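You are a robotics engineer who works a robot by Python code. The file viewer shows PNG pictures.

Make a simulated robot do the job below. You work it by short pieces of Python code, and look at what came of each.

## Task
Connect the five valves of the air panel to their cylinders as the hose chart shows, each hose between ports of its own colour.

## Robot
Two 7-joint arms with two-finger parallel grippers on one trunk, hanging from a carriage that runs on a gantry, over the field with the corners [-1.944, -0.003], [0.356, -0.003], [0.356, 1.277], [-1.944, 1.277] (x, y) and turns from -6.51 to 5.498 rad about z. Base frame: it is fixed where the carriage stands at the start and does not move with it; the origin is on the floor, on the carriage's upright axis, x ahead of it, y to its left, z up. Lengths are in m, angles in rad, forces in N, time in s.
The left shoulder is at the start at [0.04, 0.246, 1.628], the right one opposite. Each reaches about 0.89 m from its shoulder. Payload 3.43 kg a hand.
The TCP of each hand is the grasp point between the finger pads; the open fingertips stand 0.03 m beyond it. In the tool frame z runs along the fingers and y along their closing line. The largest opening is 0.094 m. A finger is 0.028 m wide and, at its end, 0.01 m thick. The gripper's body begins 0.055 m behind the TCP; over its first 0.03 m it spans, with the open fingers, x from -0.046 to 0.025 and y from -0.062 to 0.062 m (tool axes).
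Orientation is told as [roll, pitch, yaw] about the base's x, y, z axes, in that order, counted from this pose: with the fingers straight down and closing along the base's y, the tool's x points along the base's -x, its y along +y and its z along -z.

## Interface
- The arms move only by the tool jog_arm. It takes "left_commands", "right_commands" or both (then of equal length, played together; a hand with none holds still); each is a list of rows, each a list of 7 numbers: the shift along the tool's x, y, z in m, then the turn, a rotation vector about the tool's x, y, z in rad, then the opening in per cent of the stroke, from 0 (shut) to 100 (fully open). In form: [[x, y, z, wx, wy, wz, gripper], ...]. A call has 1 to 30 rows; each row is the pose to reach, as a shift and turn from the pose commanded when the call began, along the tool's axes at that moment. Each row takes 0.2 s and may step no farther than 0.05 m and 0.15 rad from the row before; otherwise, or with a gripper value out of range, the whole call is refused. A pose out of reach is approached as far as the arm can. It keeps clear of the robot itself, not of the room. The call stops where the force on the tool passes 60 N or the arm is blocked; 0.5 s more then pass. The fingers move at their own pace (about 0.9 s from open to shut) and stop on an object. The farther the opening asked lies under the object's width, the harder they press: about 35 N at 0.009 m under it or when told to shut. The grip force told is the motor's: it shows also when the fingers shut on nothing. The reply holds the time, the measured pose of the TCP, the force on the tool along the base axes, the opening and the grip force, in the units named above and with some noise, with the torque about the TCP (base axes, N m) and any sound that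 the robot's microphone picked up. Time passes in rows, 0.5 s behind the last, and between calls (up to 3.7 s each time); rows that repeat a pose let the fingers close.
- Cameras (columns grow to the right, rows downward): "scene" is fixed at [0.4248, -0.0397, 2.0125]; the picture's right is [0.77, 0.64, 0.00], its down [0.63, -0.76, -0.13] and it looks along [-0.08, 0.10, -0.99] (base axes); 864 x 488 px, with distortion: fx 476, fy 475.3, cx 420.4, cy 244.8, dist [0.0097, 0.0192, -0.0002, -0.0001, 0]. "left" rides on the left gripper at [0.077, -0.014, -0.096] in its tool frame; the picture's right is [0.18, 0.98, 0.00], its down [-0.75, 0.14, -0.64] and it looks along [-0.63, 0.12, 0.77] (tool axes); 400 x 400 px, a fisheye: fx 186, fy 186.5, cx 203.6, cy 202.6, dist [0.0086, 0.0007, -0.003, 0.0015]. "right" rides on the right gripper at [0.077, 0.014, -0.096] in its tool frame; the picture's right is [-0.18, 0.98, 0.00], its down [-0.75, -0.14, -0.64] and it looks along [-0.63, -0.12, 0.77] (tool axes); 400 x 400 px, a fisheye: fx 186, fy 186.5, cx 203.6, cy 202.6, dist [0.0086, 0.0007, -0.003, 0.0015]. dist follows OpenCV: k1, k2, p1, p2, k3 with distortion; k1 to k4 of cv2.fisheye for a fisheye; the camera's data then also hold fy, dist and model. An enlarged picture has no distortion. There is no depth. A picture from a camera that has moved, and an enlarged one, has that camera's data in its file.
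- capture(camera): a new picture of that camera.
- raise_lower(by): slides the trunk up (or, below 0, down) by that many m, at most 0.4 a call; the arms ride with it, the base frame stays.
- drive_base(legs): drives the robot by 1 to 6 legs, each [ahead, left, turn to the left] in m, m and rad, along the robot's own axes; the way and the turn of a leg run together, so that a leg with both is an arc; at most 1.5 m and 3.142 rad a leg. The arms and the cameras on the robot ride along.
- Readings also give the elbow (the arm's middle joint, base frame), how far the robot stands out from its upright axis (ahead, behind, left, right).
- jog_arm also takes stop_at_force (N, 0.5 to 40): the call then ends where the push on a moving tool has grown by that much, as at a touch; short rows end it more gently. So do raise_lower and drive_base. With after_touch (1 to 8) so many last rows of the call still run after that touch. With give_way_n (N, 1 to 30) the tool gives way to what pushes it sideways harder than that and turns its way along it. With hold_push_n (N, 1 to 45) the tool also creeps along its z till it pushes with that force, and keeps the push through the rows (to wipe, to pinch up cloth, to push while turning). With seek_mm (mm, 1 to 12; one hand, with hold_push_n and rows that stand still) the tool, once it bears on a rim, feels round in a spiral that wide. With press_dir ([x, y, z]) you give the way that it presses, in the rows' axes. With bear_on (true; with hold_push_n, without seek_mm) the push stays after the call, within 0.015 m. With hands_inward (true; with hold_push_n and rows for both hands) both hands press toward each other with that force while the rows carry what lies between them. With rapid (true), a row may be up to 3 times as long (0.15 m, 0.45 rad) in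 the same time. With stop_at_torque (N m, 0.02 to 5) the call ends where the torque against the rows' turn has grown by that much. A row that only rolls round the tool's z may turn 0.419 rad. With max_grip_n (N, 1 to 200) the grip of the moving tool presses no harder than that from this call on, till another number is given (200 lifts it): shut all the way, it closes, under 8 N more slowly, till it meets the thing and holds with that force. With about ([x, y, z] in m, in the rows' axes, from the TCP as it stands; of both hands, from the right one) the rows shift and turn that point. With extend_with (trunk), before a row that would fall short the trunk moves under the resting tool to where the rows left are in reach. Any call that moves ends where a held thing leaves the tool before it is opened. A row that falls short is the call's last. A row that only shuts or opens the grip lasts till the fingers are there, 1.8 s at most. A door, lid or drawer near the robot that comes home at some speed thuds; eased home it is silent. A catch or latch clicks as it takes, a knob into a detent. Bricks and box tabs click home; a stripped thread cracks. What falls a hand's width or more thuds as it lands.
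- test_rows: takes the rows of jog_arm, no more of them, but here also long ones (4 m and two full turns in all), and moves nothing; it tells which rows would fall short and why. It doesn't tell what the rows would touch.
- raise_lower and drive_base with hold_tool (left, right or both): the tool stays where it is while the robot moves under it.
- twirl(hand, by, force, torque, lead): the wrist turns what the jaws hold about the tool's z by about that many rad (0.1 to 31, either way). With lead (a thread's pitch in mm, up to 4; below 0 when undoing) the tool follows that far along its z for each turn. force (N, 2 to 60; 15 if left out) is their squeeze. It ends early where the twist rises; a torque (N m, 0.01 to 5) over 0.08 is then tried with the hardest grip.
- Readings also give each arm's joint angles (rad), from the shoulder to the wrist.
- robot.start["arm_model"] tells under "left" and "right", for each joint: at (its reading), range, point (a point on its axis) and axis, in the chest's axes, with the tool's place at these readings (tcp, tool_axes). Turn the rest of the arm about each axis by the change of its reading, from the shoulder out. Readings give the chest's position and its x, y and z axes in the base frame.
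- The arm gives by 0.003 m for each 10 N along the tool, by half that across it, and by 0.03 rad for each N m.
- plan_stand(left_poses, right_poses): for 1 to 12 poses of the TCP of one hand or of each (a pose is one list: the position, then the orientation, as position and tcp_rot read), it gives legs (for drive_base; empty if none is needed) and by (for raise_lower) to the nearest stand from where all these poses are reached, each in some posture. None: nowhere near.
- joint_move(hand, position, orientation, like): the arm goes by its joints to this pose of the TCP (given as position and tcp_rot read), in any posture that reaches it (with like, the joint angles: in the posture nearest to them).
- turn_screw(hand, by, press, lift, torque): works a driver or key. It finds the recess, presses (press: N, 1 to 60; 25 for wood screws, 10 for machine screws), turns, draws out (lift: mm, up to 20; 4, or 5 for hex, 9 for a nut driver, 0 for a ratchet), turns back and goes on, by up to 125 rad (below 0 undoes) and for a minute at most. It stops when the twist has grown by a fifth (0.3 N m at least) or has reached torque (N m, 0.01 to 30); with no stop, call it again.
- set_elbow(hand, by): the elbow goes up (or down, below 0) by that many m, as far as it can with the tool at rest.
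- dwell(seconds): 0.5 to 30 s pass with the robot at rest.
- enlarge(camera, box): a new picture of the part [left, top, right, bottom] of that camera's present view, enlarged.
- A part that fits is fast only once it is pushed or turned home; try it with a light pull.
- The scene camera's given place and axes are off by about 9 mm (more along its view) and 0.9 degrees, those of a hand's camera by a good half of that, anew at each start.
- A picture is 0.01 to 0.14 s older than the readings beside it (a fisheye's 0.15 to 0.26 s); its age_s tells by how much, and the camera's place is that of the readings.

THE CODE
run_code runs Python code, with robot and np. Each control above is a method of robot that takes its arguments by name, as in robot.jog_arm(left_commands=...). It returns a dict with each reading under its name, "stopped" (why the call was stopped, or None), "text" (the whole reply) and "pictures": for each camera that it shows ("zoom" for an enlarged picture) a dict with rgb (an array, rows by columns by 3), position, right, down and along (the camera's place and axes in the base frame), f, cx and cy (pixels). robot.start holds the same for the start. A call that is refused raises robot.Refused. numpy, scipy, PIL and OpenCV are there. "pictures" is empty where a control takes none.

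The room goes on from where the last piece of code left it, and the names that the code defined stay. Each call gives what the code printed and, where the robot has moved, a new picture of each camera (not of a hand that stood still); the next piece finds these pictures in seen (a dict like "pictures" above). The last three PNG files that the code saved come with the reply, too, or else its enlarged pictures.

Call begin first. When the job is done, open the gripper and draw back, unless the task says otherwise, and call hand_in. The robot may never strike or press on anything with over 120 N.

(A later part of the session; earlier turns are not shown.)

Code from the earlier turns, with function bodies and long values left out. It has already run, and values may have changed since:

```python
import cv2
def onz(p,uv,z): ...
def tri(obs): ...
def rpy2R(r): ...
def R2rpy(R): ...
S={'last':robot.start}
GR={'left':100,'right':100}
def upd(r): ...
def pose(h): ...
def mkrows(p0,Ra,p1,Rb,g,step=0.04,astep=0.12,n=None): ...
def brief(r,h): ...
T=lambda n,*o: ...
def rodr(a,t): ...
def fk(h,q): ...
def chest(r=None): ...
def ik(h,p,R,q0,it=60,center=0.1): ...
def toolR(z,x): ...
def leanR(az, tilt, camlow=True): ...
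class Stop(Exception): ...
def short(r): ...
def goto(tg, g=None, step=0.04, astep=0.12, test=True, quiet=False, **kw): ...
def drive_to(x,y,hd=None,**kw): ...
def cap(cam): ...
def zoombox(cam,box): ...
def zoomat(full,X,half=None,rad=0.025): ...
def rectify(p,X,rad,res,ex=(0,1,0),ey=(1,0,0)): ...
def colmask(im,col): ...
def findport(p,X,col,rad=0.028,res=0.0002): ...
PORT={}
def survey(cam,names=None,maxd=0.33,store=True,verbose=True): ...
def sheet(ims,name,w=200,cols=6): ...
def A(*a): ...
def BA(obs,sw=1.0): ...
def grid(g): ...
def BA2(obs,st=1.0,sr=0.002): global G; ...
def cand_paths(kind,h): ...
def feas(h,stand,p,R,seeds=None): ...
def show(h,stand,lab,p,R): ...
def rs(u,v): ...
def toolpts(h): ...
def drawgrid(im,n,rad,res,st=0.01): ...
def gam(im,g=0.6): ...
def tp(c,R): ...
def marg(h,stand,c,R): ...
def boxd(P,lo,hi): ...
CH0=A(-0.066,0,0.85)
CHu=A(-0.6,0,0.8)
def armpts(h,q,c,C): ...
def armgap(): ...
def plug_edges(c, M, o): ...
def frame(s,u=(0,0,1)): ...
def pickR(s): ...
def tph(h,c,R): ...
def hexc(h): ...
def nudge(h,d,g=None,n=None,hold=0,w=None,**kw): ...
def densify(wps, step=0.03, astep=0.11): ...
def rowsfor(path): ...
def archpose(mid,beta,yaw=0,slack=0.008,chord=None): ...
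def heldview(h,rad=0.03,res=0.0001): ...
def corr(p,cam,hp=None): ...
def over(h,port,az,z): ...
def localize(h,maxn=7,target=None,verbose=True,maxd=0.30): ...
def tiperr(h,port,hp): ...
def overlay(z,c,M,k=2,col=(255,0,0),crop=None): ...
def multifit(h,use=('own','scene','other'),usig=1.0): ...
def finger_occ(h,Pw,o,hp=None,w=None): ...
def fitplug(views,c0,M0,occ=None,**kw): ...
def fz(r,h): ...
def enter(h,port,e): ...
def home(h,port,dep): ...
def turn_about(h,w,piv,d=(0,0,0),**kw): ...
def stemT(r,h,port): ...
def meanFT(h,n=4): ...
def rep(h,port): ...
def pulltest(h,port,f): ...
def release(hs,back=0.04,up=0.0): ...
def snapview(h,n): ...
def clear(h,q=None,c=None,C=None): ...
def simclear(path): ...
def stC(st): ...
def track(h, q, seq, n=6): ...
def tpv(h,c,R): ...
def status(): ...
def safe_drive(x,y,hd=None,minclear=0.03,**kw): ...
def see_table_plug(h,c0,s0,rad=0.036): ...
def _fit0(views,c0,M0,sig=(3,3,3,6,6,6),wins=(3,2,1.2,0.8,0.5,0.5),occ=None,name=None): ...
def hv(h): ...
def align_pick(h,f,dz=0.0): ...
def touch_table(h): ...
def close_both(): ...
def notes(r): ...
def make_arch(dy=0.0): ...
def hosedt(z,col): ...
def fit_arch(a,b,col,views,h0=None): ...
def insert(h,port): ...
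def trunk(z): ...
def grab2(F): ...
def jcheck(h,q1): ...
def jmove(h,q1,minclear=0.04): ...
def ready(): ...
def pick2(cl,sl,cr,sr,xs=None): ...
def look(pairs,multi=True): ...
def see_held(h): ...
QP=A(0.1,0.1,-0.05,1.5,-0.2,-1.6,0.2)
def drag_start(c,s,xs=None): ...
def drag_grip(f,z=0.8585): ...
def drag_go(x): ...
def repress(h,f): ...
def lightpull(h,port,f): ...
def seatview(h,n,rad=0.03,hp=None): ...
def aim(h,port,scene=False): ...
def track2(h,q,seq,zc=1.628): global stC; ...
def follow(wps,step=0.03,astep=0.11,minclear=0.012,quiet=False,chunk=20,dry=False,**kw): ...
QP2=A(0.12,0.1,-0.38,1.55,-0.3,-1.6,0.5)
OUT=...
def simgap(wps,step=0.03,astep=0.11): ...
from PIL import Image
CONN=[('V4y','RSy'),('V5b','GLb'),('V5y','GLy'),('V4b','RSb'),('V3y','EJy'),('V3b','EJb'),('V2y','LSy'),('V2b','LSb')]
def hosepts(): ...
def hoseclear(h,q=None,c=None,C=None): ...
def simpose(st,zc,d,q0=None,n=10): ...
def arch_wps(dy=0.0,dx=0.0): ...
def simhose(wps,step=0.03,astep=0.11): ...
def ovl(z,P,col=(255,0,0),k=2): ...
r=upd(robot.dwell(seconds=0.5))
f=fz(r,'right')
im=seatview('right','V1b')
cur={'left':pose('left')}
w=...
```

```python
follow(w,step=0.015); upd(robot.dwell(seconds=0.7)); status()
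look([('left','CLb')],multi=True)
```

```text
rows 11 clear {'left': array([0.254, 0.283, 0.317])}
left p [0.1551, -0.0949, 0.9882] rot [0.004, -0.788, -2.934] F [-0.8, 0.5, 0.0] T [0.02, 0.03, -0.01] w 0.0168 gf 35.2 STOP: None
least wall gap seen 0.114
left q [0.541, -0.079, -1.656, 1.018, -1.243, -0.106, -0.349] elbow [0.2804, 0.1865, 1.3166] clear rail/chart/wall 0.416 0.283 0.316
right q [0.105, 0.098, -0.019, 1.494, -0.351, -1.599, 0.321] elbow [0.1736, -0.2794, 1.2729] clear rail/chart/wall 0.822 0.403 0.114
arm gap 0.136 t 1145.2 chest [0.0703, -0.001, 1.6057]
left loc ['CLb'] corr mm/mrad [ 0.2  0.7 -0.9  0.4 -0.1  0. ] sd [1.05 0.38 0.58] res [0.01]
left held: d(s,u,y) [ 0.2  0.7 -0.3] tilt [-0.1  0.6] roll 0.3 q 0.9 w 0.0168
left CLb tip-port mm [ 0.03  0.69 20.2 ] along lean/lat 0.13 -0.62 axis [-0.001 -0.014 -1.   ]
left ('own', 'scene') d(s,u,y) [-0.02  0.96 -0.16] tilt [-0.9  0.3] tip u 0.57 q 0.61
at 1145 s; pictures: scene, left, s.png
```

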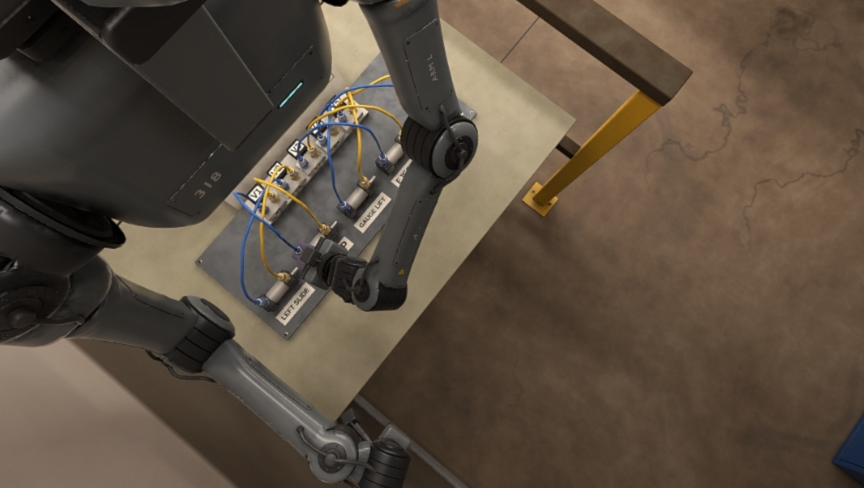

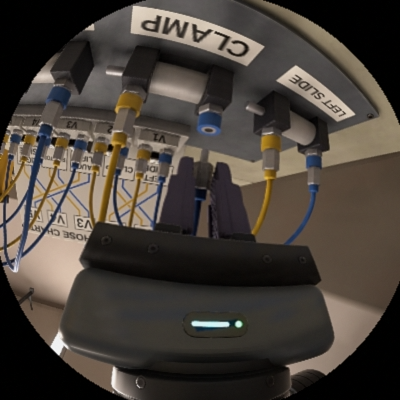

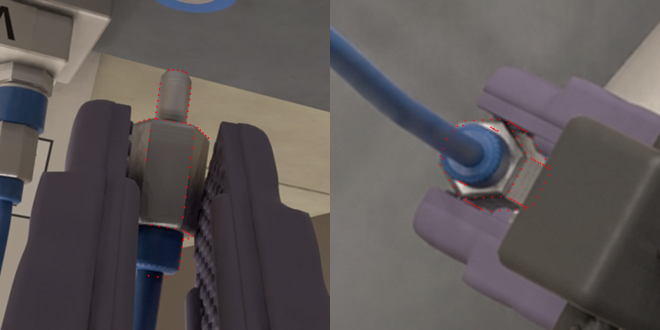

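```python
out=insert('left','CLb'); Image.fromarray(out).save('s.png'); status()
```

```text
left loc ['CLb'] corr mm/mrad [ 0.2  0.7 -0.9  0.4 -0.1  0. ] sd [1.05 0.38 0.58] res [0.01]
left ('own', 'scene') d(s,u,y) [ 0.42 -0.25 -0.15] tilt [0.1 0.5] tip u -0.2 q 0.68
left CLb tip-port mm [-0.28  0.55 19.94] along lean/lat -0.21 -0.55 axis [ 0.002 -0.012 -1.   ]
left loc ['CLb'] corr mm/mrad [ 0.6 -0.  -1.3 -0.  -0.2  0. ] sd [1.11 0.38 0.54] res [0.01]
left ('own', 'scene') d(s,u,y) [0.14 0.43 0.05] tilt [-0.7 -0.4] tip u 0.15 q 0.61
left CLb tip-port mm [-0.42  0.12  9.96] along lean/lat -0.41 -0.18 axis [-0.015  0.    -1.   ]
['stopped in row 9 (left hand): the force on the tool changed ']
left CLb entry depth mm 5.0 F [-0.6, -0.5, -3.8] False
['heard: snap']
left push F [ 0.05  2.56 17.36] hex z 0.9342 [ 0.01 -0.06  0.  ]
left push F [-0.88  3.13 19.2 ] hex z 0.9339
left light pull F [-2.32 -0.18 -3.53] OK
left repress [-2.02  3.11 15.24] rest [-1.44  2.63  5.37]
left q [0.522, -0.178, -1.712, 0.766, -1.196, -0.024, -0.478] elbow [0.2696, 0.1552, 1.3157] clear rail/chart/wall 0.446 0.265 0.316
right q [0.105, 0.098, -0.019, 1.494, -0.351, -1.6, 0.321] elbow [0.1736, -0.2794, 1.2729] clear rail/chart/wall 0.821 0.402 0.115
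arm gap 0.145 t 1158.3 chest [0.07, -0.0004, 1.6057]
at 1158 s; pictures: scene, left, m.png, s.png
```

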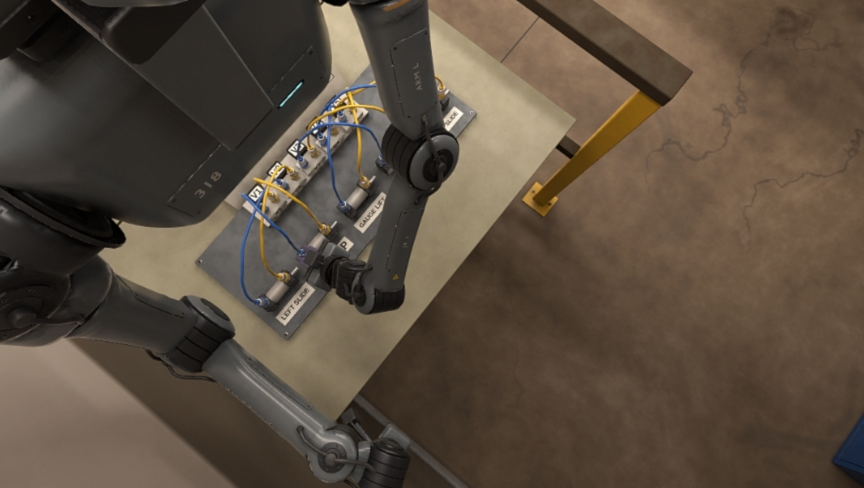

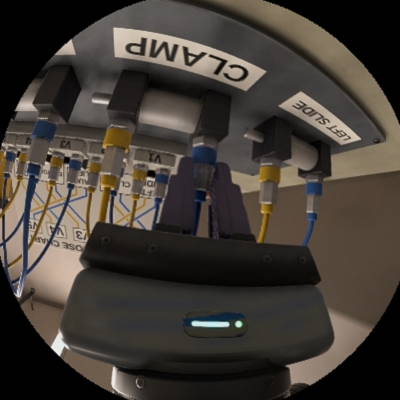

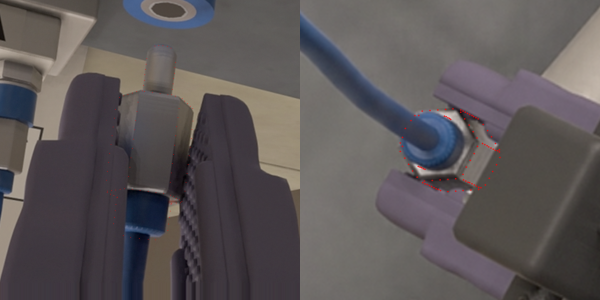

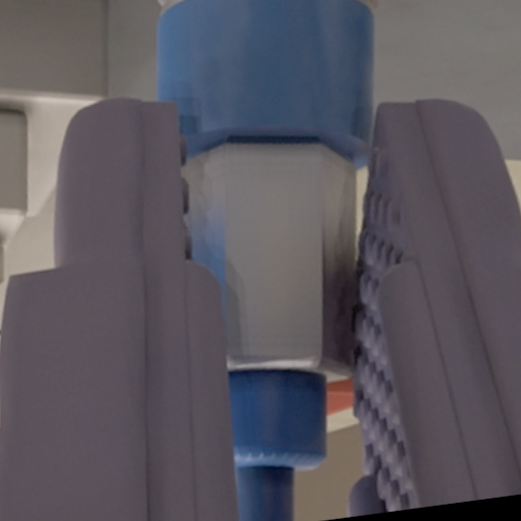

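```python
release(['left'],back=0.035); CONN.append(('V1b','CLb')); upd(robot.dwell(seconds=0.5))
ims=[seatview('left',n,rad=0.024,hp=pose('left')) for n in ('CLb','CLy','LSy','LSb')]
sheet(ims,'s.png',400,4); status()
```

```text
[0.0269] []
left q [0.571, -0.117, -1.667, 0.895, -1.248, -0.051, -0.421] elbow [0.2872, 0.1741, 1.3234] clear rail/chart/wall 0.431 0.297 0.321
right q [0.105, 0.099, -0.019, 1.494, -0.351, -1.599, 0.321] elbow [0.1736, -0.2794, 1.2729] clear rail/chart/wall 0.822 0.403 0.115
arm gap 0.14 t 1161.7 chest [0.0701, -0.0006, 1.6057]
at 1162 s; pictures: scene, left, s.png
```

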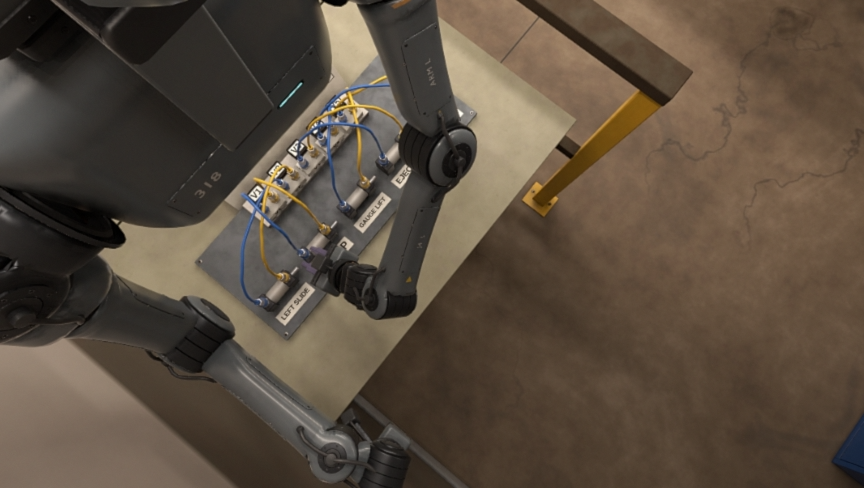

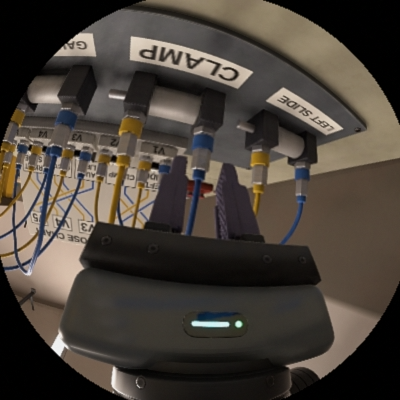

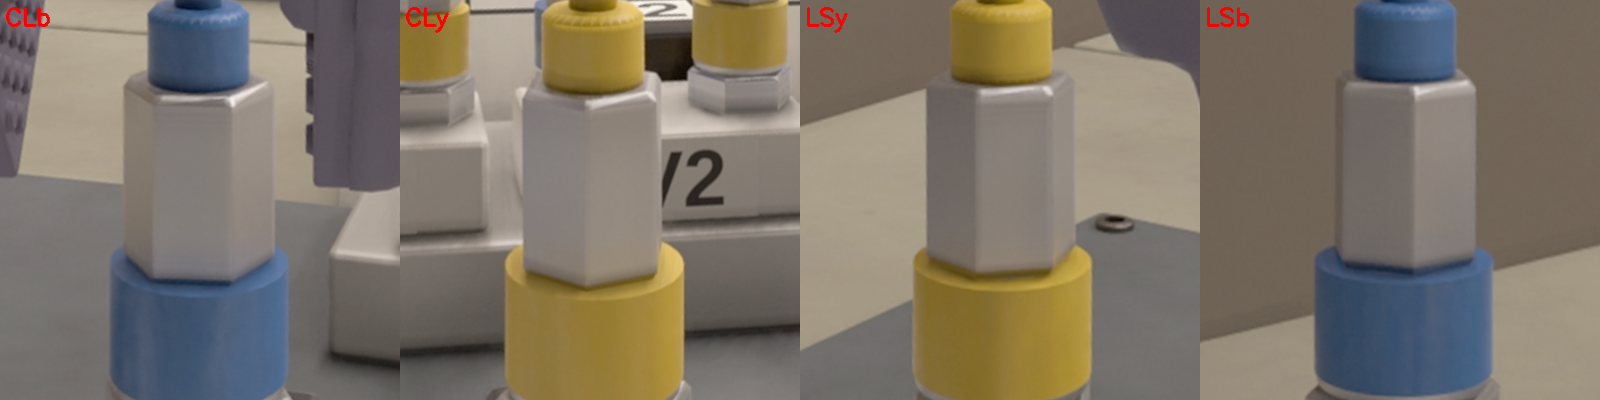

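```python
follow([{'left':over('left',(0.20,-0.09),15,0.96)},{'left':over('left',(0.245,-0.07),20,0.95)}],quiet=True)
trunk(1.575)
w=[{'left':over('left',(0.245,-0.07),20,0.897)}]; print(simhose(w),min(simgap(w))); follow(w)
r=nudge('left',[0,0,0],g=100,n=5); upd(robot.dwell(seconds=0.7)); status()
def sideviews(names,h='left'):
    full=cap(h); print('cam',full['position'].round(3)); out=[]
    for n in names:
        z=zoomat(full,PORT[n]+A(0,0,0.004),half=14); d=(z['position']-PORT[n])*A(1,1,0); d/=np.linalg.norm(d)
        im,k=rectify(z,PORT[n]+A(0,0,0.006),0.022,0.00014,ex=np.cross(A(0,0,1),d),ey=A(0,0,-1)); im=gam(im).copy(); cv2.putText(im,n,(5,25),0,0.8,(255,0,0),2); out.append(im)
    return out
ims=sideviews(['LSb','LSy','CLb','CLy','GLb','V1b','V1y','V2b','V2y','V3b']); sheet(ims,'s.png',315,5)
```

```text
{'left': (0.13, 31, [0.132, -0.026, 0.981])} 0.161
rows 1 clear {'left': array([0.443, 0.351, 0.358])}
left p [0.2677, -0.0624, 0.9171] rot [0.004, -0.786, -2.794] F [0.0, 0.4, -0.3] T [0.01, 0.03, -0.03] w 0.0269 gf 0.0 STOP: None
least wall gap seen 0.116
left q [0.649, -0.194, -1.693, 0.494, -1.218, 0.192, -0.602] elbow [0.3075, 0.1493, 1.3101] clear rail/chart/wall 0.447 0.351 0.359
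right q [0.106, 0.099, -0.017, 1.492, -0.361, -1.599, 0.328] elbow [0.1737, -0.2798, 1.2409] clear rail/chart/wall 0.817 0.385 0.116
arm gap 0.164 t 1167.1 chest [0.0718, 0.0008, 1.5737]
cam [ 0.382 -0.006  0.932]
at 1167 s; pictures: scene, right, left, s.png
```

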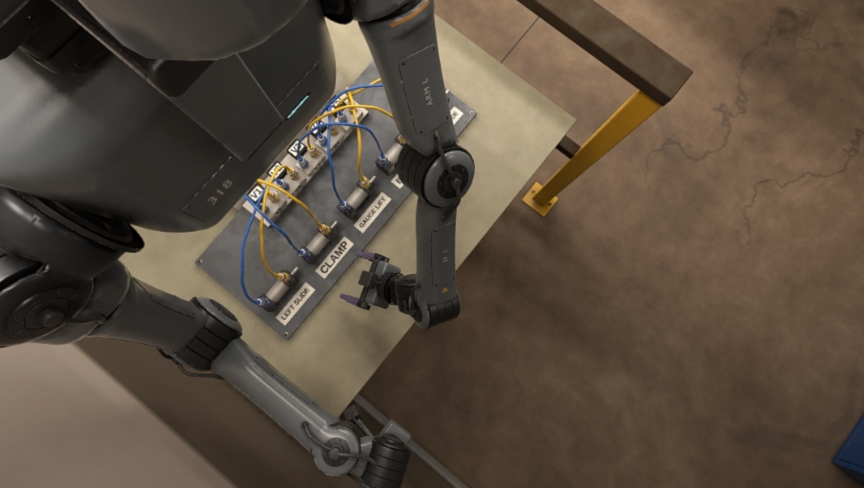

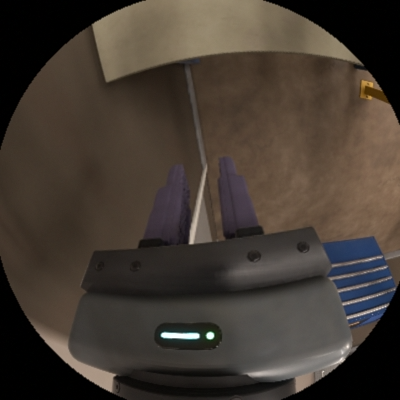

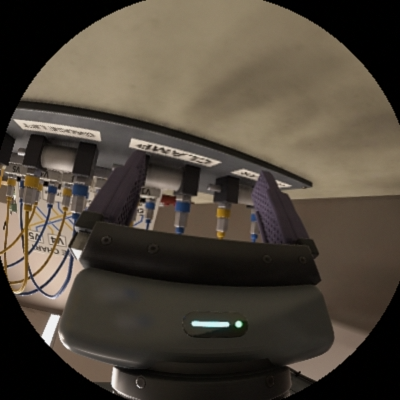

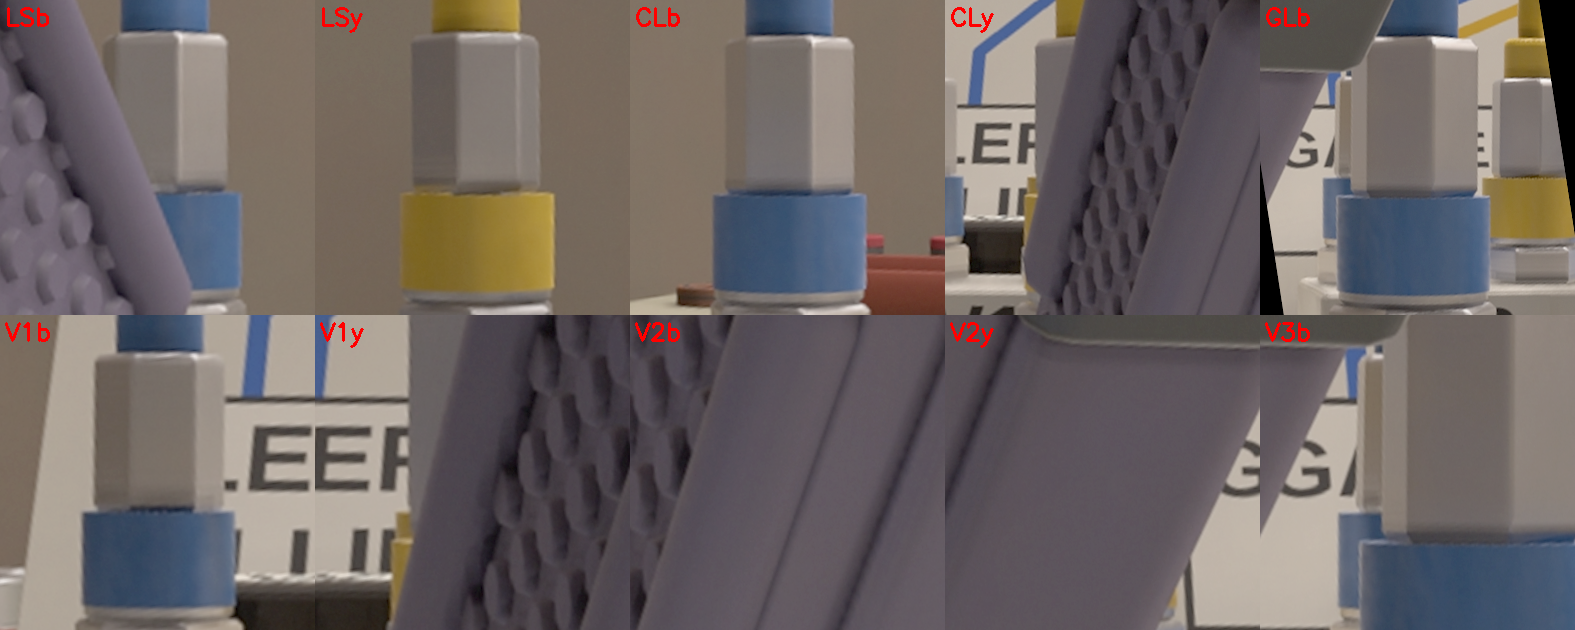

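```python
follow([{'left':over('left',(0.24,-0.01),10,0.897)}],quiet=True); upd(robot.dwell(seconds=0.7)); status()
ims=sideviews(['CLy','GLb','GLy','EJb','V1y','V2b','V2y','V3b','V3y','V4b']); sheet(ims,'a.png',315,5)
safe_drive(0.07,0.11); status()
ims=sideviews(['GLy','EJb','EJy','V2b','V2y','V3b','V3y','V4b','V4y','V5b']); sheet(ims,'b.png',315,5)
```

```text
left q [0.696, -0.096, -1.801, 0.644, -1.272, 0.208, -0.663] elbow [0.3201, 0.1826, 1.3132] clear rail/chart/wall 0.418 0.35 0.406
right q [0.106, 0.099, -0.017, 1.492, -0.361, -1.599, 0.328] elbow [0.1737, -0.2798, 1.2409] clear rail/chart/wall 0.817 0.385 0.116
arm gap 0.186 t 1168.7 chest [0.0718, 0.0008, 1.5737]
cam [0.387 0.031 0.932]
drive [0.0695, 0.1095, 1.5744] [0.0696, 0.1096, -0.008] None []
left q [0.695, -0.096, -1.801, 0.642, -1.272, 0.209, -0.663] elbow [0.3197, 0.2892, 1.3125] clear rail/chart/wall 0.323 0.348 0.516
right q [0.106, 0.099, -0.017, 1.492, -0.361, -1.599, 0.328] elbow [0.1739, -0.1697, 1.241] clear rail/chart/wall 0.709 0.368 0.225
arm gap 0.186 t 1171.1 chest [0.0696, 0.1098, 1.5744]
cam [0.385 0.141 0.932]
at 1171 s; pictures: scene, right, left, a.png, b.png
```

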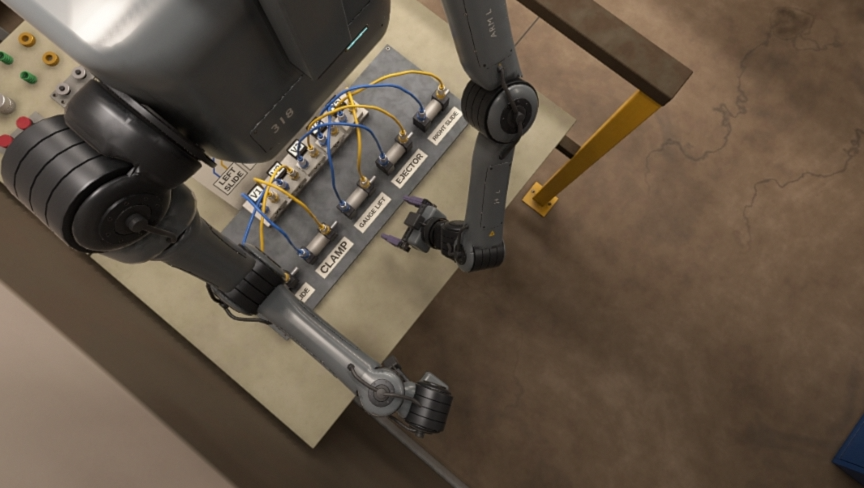

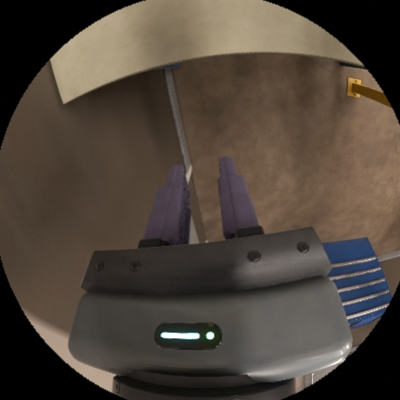

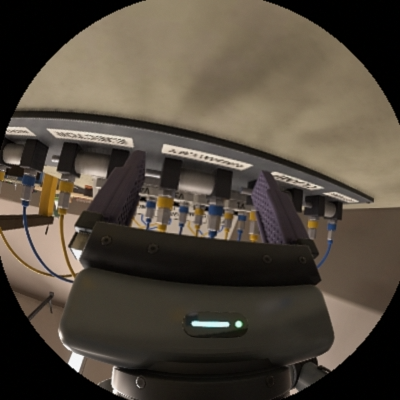

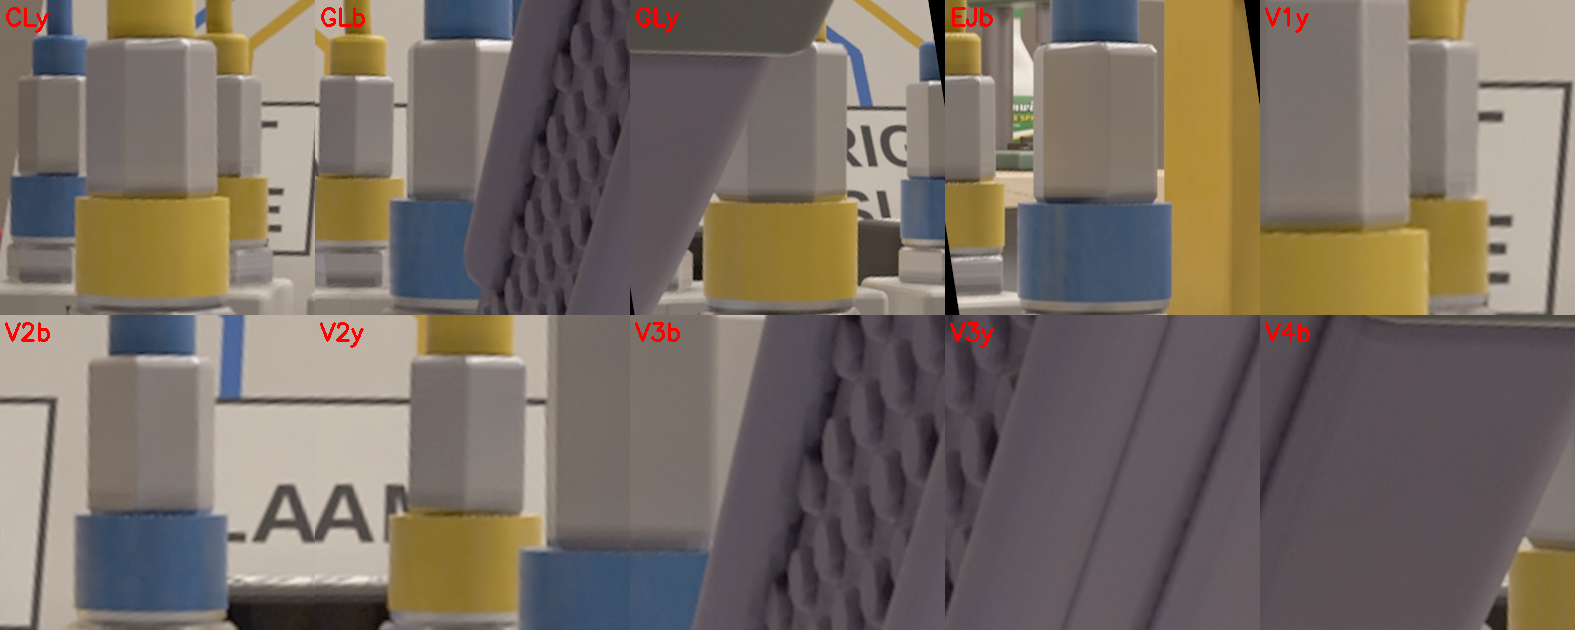

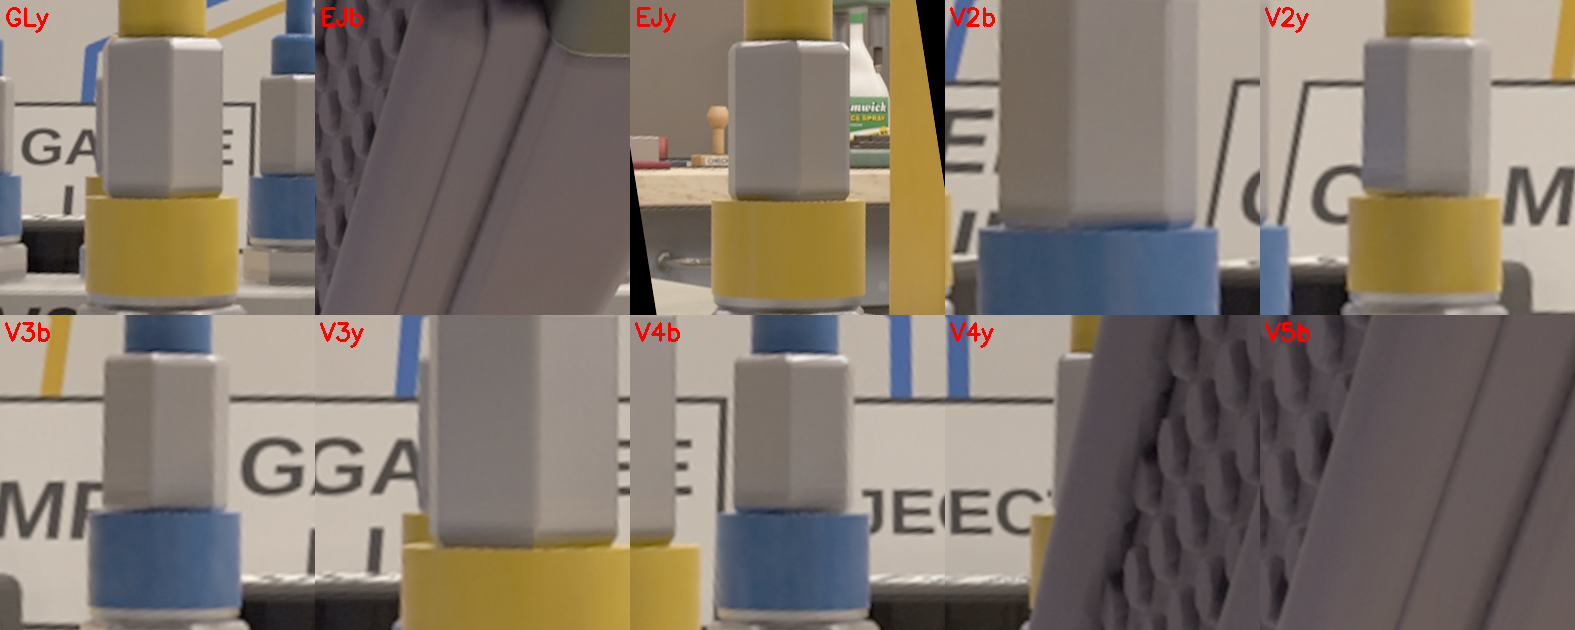

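```python
safe_drive(0.07,0.19); status()
ims=sideviews(['V3y','V4y','V5b','V5y','RSb']); 
safe_drive(0.07,0.26); status()
ims+=sideviews(['V4y','V5b','V5y','RSb','RSy']); sheet(ims,'a.png',315,5)
```

```text
drive [0.07, 0.1871, 1.5739] [0.0684, 0.1894, -0.004] None []
left q [0.695, -0.096, -1.801, 0.642, -1.272, 0.209, -0.663] elbow [0.3189, 0.3704, 1.3131] clear rail/chart/wall 0.261 0.348 0.594
right q [0.106, 0.099, -0.017, 1.492, -0.361, -1.599, 0.328] elbow [0.1732, -0.0919, 1.2413] clear rail/chart/wall 0.631 0.368 0.303
arm gap 0.186 t 1173.4 chest [0.07, 0.1873, 1.5739]
cam [0.384 0.22  0.932]
drive [0.0699, 0.2603, 1.5733] [0.0698, 0.2623, -0.006] None []
left q [0.695, -0.096, -1.801, 0.642, -1.272, 0.209, -0.663] elbow [0.3213, 0.4449, 1.3132] clear rail/chart/wall 0.21 0.348 0.667
right q [0.106, 0.099, -0.017, 1.492, -0.361, -1.599, 0.328] elbow [0.1728, -0.0159, 1.2384] clear rail/chart/wall 0.558 0.368 0.376
arm gap 0.186 t 1175.8 chest [0.0699, 0.2607, 1.5733]
cam [0.386 0.292 0.932]
at 1176 s; pictures: scene, right, left, a.png
```

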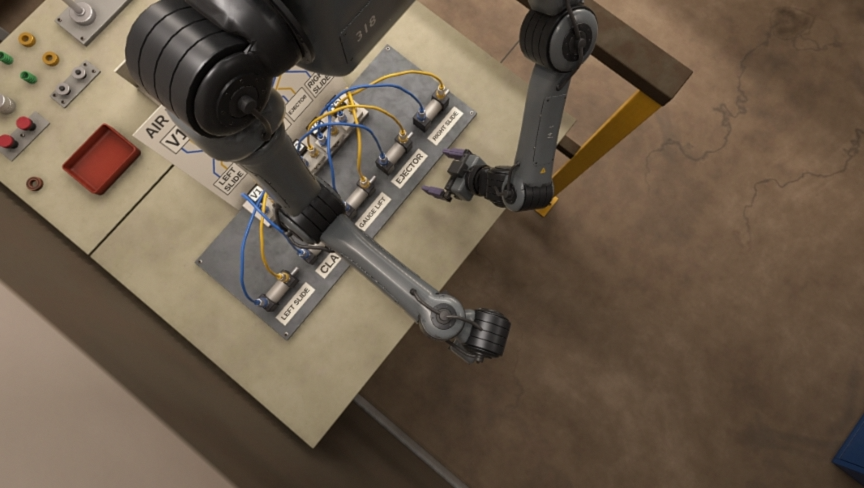

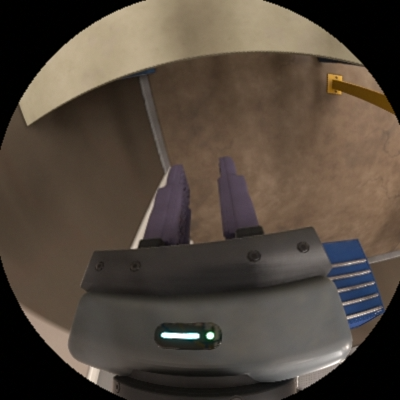

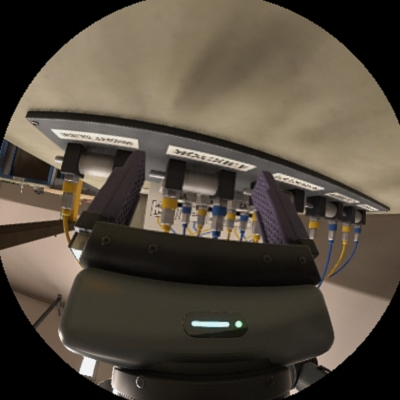

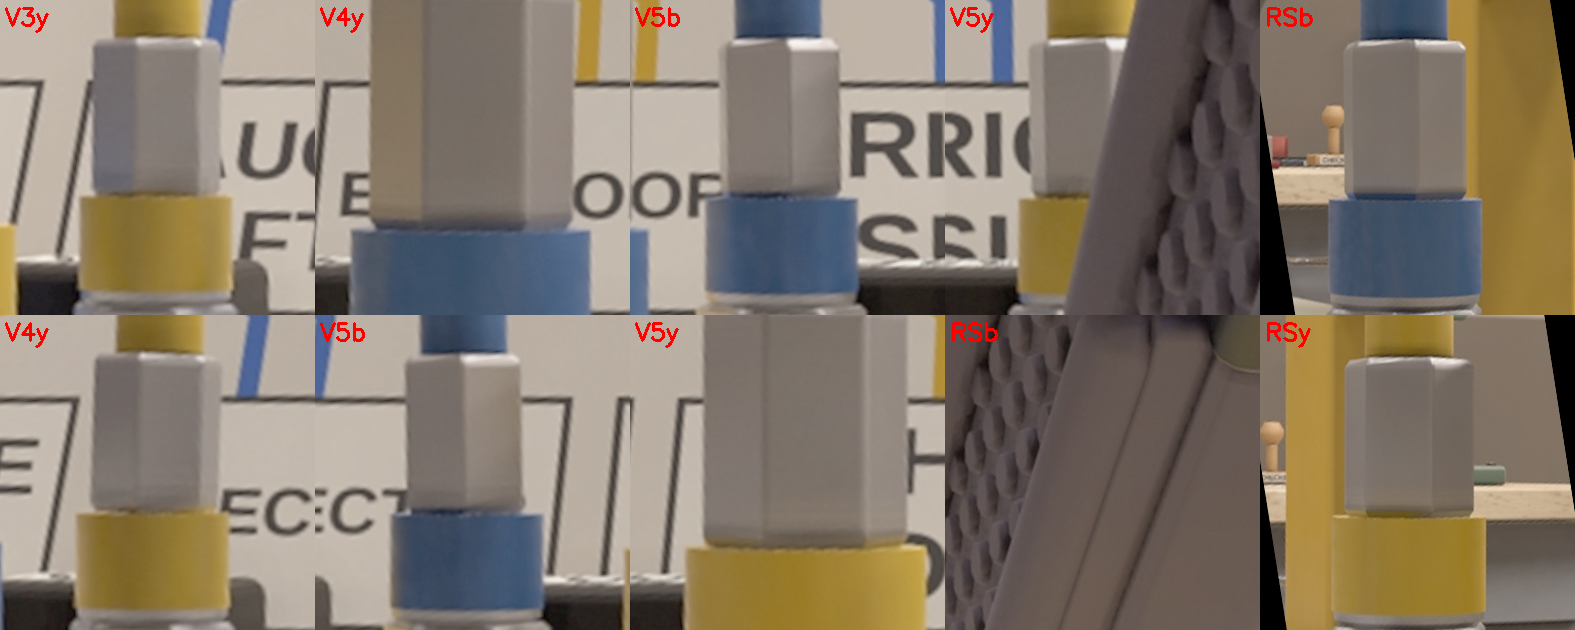

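```python
follow([{'left':over('left',(0.29,0.26),25,0.97)},{'left':over('left',(0.34,0.33),45,1.02)}]); trunk(1.70)
r=nudge('right',[0,0,0],g=100,n=5); status()
print([ (h,pose(h)[0].round(3),hoseclear(h)[0],clear(h)) for h in GR])
c,C=chest()
for st in [(0.07,0.5,0),(0.07,0.6,0)]:
    cc,CC=stC(st); cc=A(cc[0],cc[1],c[2]+0.15); print(st,[clear(h,None,cc,CC) for h in GR])
```

```text
rows 7 clear {'left': array([0.128, 0.371, 0.676])}
left p [0.3549, 0.3486, 1.039] rot [-0.003, -0.779, -2.354] F [-0.8, -0.2, 0.1] T [-0.03, 0.0, 0.01] w 0.094 gf 0.0 STOP: None
least wall gap seen 0.376
left q [0.77, 0.602, -1.461, 1.489, -1.161, 0.18, -0.065] elbow [0.3197, 0.6719, 1.4167] clear rail/chart/wall 0.14 0.498 0.788
right q [0.106, 0.098, -0.016, 1.496, -0.365, -1.602, 0.33] elbow [0.1741, -0.0176, 1.2936] clear rail/chart/wall 0.563 0.4 0.377
arm gap 0.305 t 1180.8 chest [0.0695, 0.261, 1.6273]
[('left', array([0.356, 0.348, 1.093]), 0.233, (0.14, 0.498, 0.788)), ('right', array([ 0.532, -0.014,  1.082]), 0.132, (0.563, 0.4, 0.377))]
(0.07, 0.5, 0) [(0.122, 0.65, 1.029), (0.375, 0.491, 0.616)]
(0.07, 0.6, 0) [(0.132, 0.698, 1.129), (0.291, 0.491, 0.716)]
at 1181 s; pictures: scene, right, left
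```

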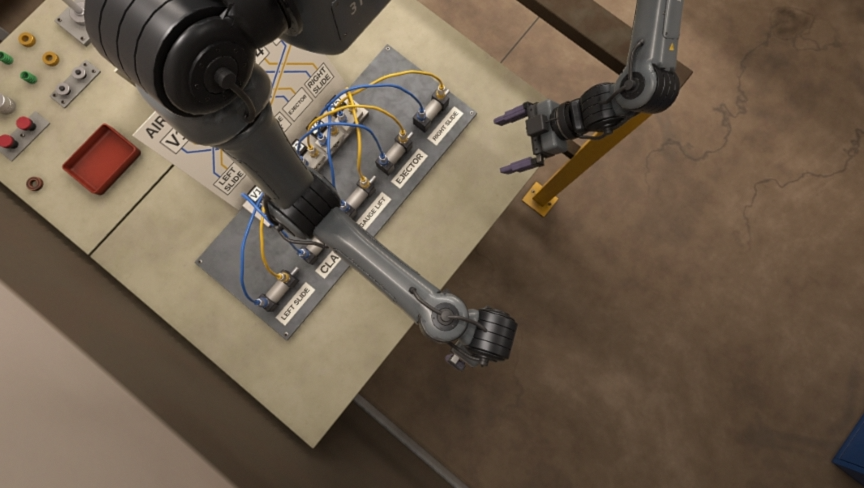

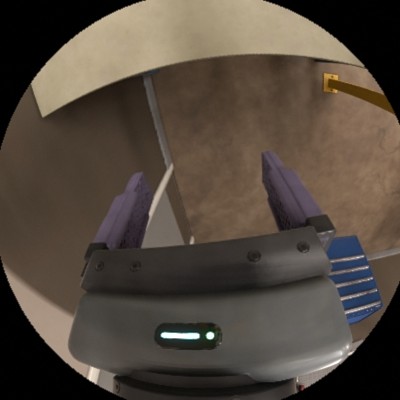

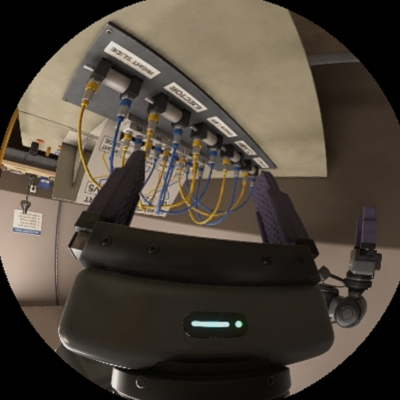

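```python
p,R=pose('left'); follow([{'left':(p+A(0.07,-0.05,0.02),R)}])
safe_drive(-0.05,0.25); status()
p,R=pose('right'); print(p)
w=[{'right':(A(0.38,-0.16,1.10),OUT[-1]['right'][1])}]; print(simhose(w)); follow(w,chunk=4,minclear=0.05); status()
upd(robot.dwell(seconds=3))
full=cap('scene')
z=zoomat(full,A(0.04,0.08,0.97),rad=0.33); Image.fromarray(cv2.resize(gam(z['rgb']),None,fx=1.6,fy=1.6,interpolation=cv2.INTER_CUBIC)).save('a.png')
z=zoomat(full,CH0*A(1,0,1)+A(0,0.085,0)+CHu*0.16,rad=0.24)
im,k=rectify(z,CH0*A(1,0,1)+A(0,0.085,0)+CHu*0.16,0.26,0.0006,ex=A(0,1,0),ey=-CHu); Image.fromarray(gam(im)[120:750]).save('b.png')
```

```text
rows 3 clear {'left': array([0.158, 0.52 , 0.738])}
left p [0.4258, 0.3002, 1.1134] rot [-0.008, -0.783, -2.354] F [0.0, 0.3, 0.5] T [0.01, 0.02, 0.04] w 0.094 gf 0.1 STOP: None
least wall gap seen 0.377
drive [-0.0488, 0.2491, 1.6267] [-0.0485, 0.2463, -0.01] None []
left q [0.897, 0.398, -1.461, 1.232, -1.241, 0.264, -0.079] elbow [0.2487, 0.5953, 1.4261] clear rail/chart/wall 0.203 0.468 0.727
right q [0.106, 0.098, -0.016, 1.496, -0.365, -1.602, 0.33] elbow [0.0561, -0.031, 1.2972] clear rail/chart/wall 0.576 0.304 0.365
arm gap 0.238 t 1184.3 chest [-0.0493, 0.2491, 1.6267]
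[ 0.4112 -0.0257  1.0834]
{'right': (0.1, 7, [0.056, -0.035, 1.128])}
rows 10 clear {'right': array([0.575, 0.29 , 0.18 ])}
right p [0.3802, -0.1591, 1.0995] rot [0.001, -0.175, 1.055] F [0.4, 0.2, 0.2] T [-0.02, 0.0, -0.02] w 0.0943 gf 0.1 STOP: None
least wall gap seen 0.18
left q [0.897, 0.398, -1.461, 1.232, -1.241, 0.264, -0.077] elbow [0.2487, 0.5953, 1.4261] clear rail/chart/wall 0.203 0.468 0.727
right q [0.276, -0.07, 0.885, 1.429, -1.134, -1.672, -0.777] elbow [0.0974, -0.0003, 1.306] clear rail/chart/wall 0.582 0.346 0.18
arm gap 0.315 t 1187.9 chest [-0.0493, 0.2492, 1.6267]
at 1191 s; pictures: scene, right, left, a.png, b.png
```

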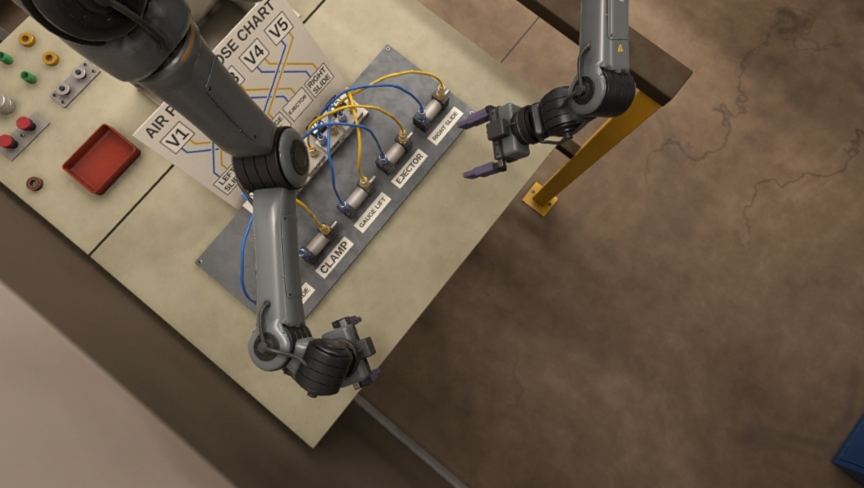

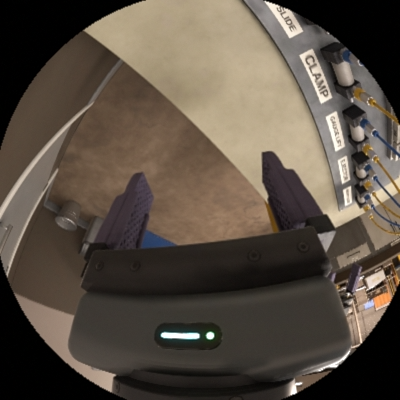

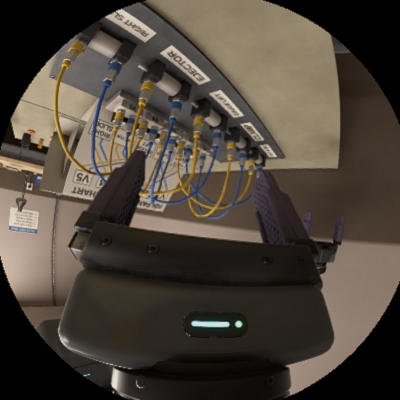

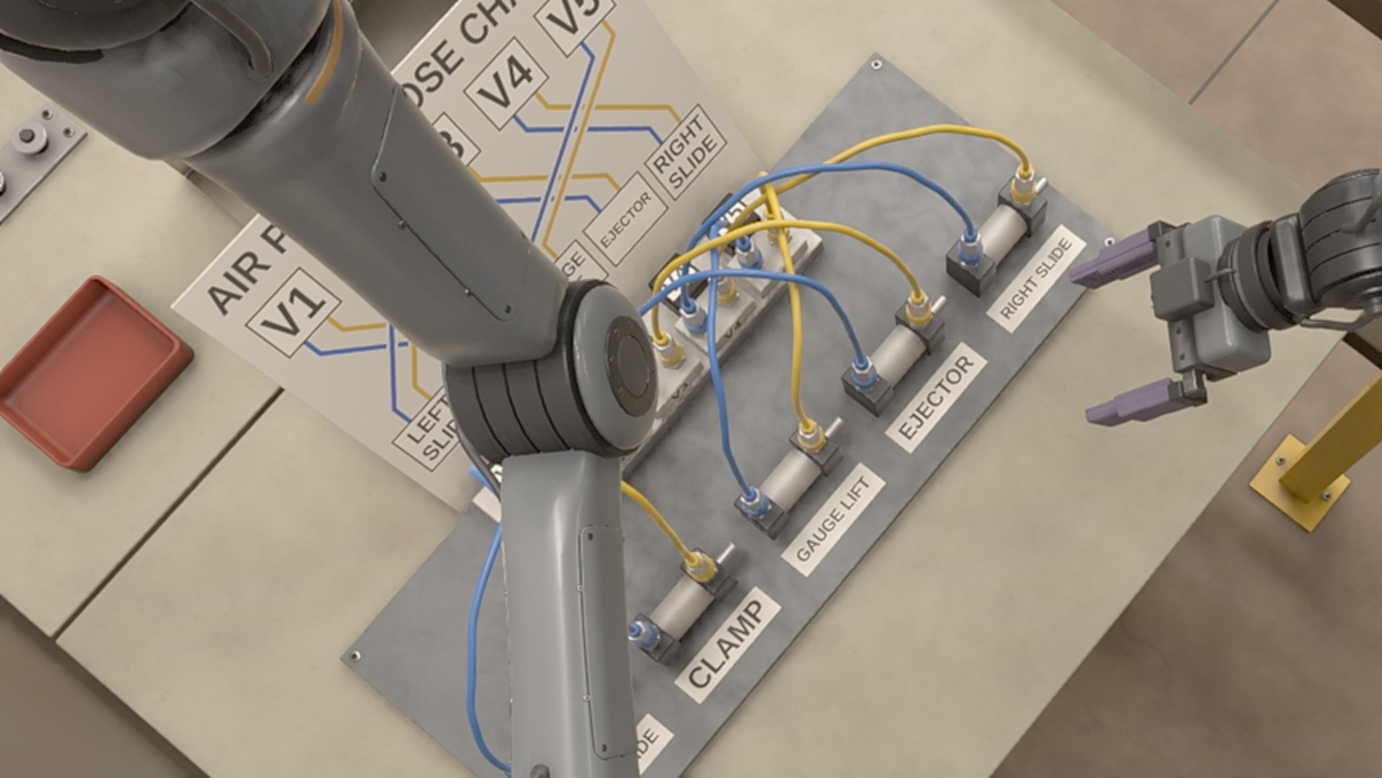

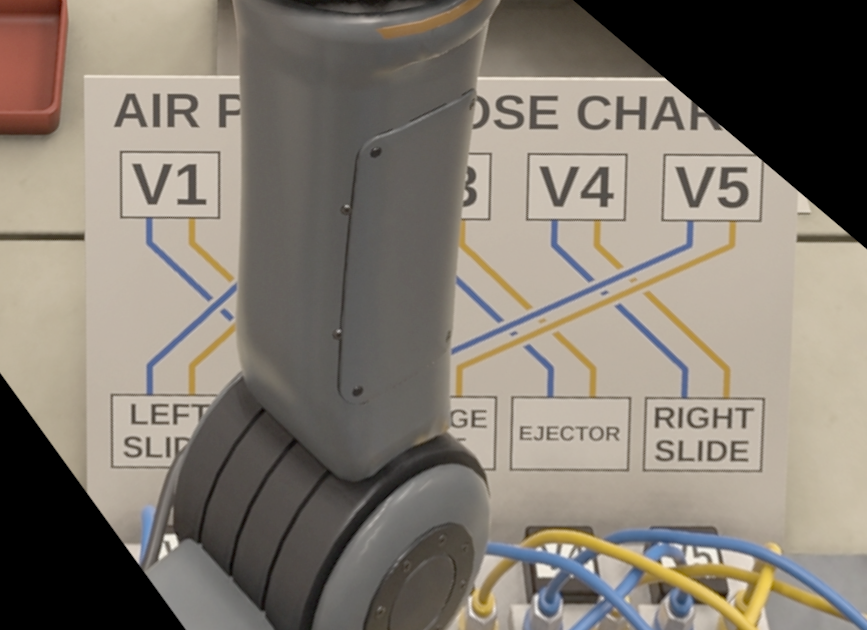

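```python
qo=A(0.246,0.754,-0.435,1.442,-1.239,-0.613,0.518) if False else np.array([0.246,0.754,-0.435,1.442,-1.239,-0.613,0.518])
q0=np.array(S['last']['right_joint angles']); print(min(hoseclear('right',q0+(qo-q0)*t)[0] for t in np.linspace(0,1,15)))
m,P,gap=jcheck('right',qo)
if min(hoseclear('right',q0+(qo-q0)*t)[0] for t in np.linspace(0,1,15))>0.06:
    jmove('right',qo); status()
    upd(robot.dwell(seconds=3))
    full=cap('scene')
    z=zoomat(full,A(0.04,0.08,0.97),rad=0.33); Image.fromarray(cv2.resize(gam(z['rgb']),None,fx=1.6,fy=1.6,interpolation=cv2.INTER_CUBIC)).save('a.png')
    z=zoomat(full,CH0*A(1,0,1)+A(0,0.085,0)+CHu*0.16,rad=0.24)
    im,k=rectify(z,CH0*A(1,0,1)+A(0,0.085,0)+CHu*0.16,0.26,0.0006,ex=A(0,1,0),ey=-CHu); Image.fromarray(gam(im)[120:750]).save('b.png')
```

```text
0.118
right clear [0.582 0.346 0.175] gap 0.316 tcp min [ 0.3753 -0.1698  1.0786] max [ 0.4899 -0.096   1.1656] end [ 0.3753 -0.0997  1.0786]
right clear [0.582 0.346 0.175] gap 0.316 tcp min [ 0.3753 -0.1698  1.0786] max [ 0.4899 -0.096   1.1656] end [ 0.3753 -0.0997  1.0786]
[] None [0.246, 0.754, -0.436, 1.442, -1.241, -0.616, 0.524]
left q [0.897, 0.396, -1.461, 1.23, -1.241, 0.264, -0.079] elbow [0.2487, 0.5953, 1.4261] clear rail/chart/wall 0.204 0.468 0.726
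right q [0.246, 0.754, -0.436, 1.442, -1.241, -0.616, 0.524] elbow [0.0764, -0.2192, 1.3866] clear rail/chart/wall 0.67 0.38 0.175
arm gap 0.329 t 1193.8 chest [-0.0493, 0.2491, 1.6272]
at 1197 s; pictures: scene, right, a.png, b.png
```

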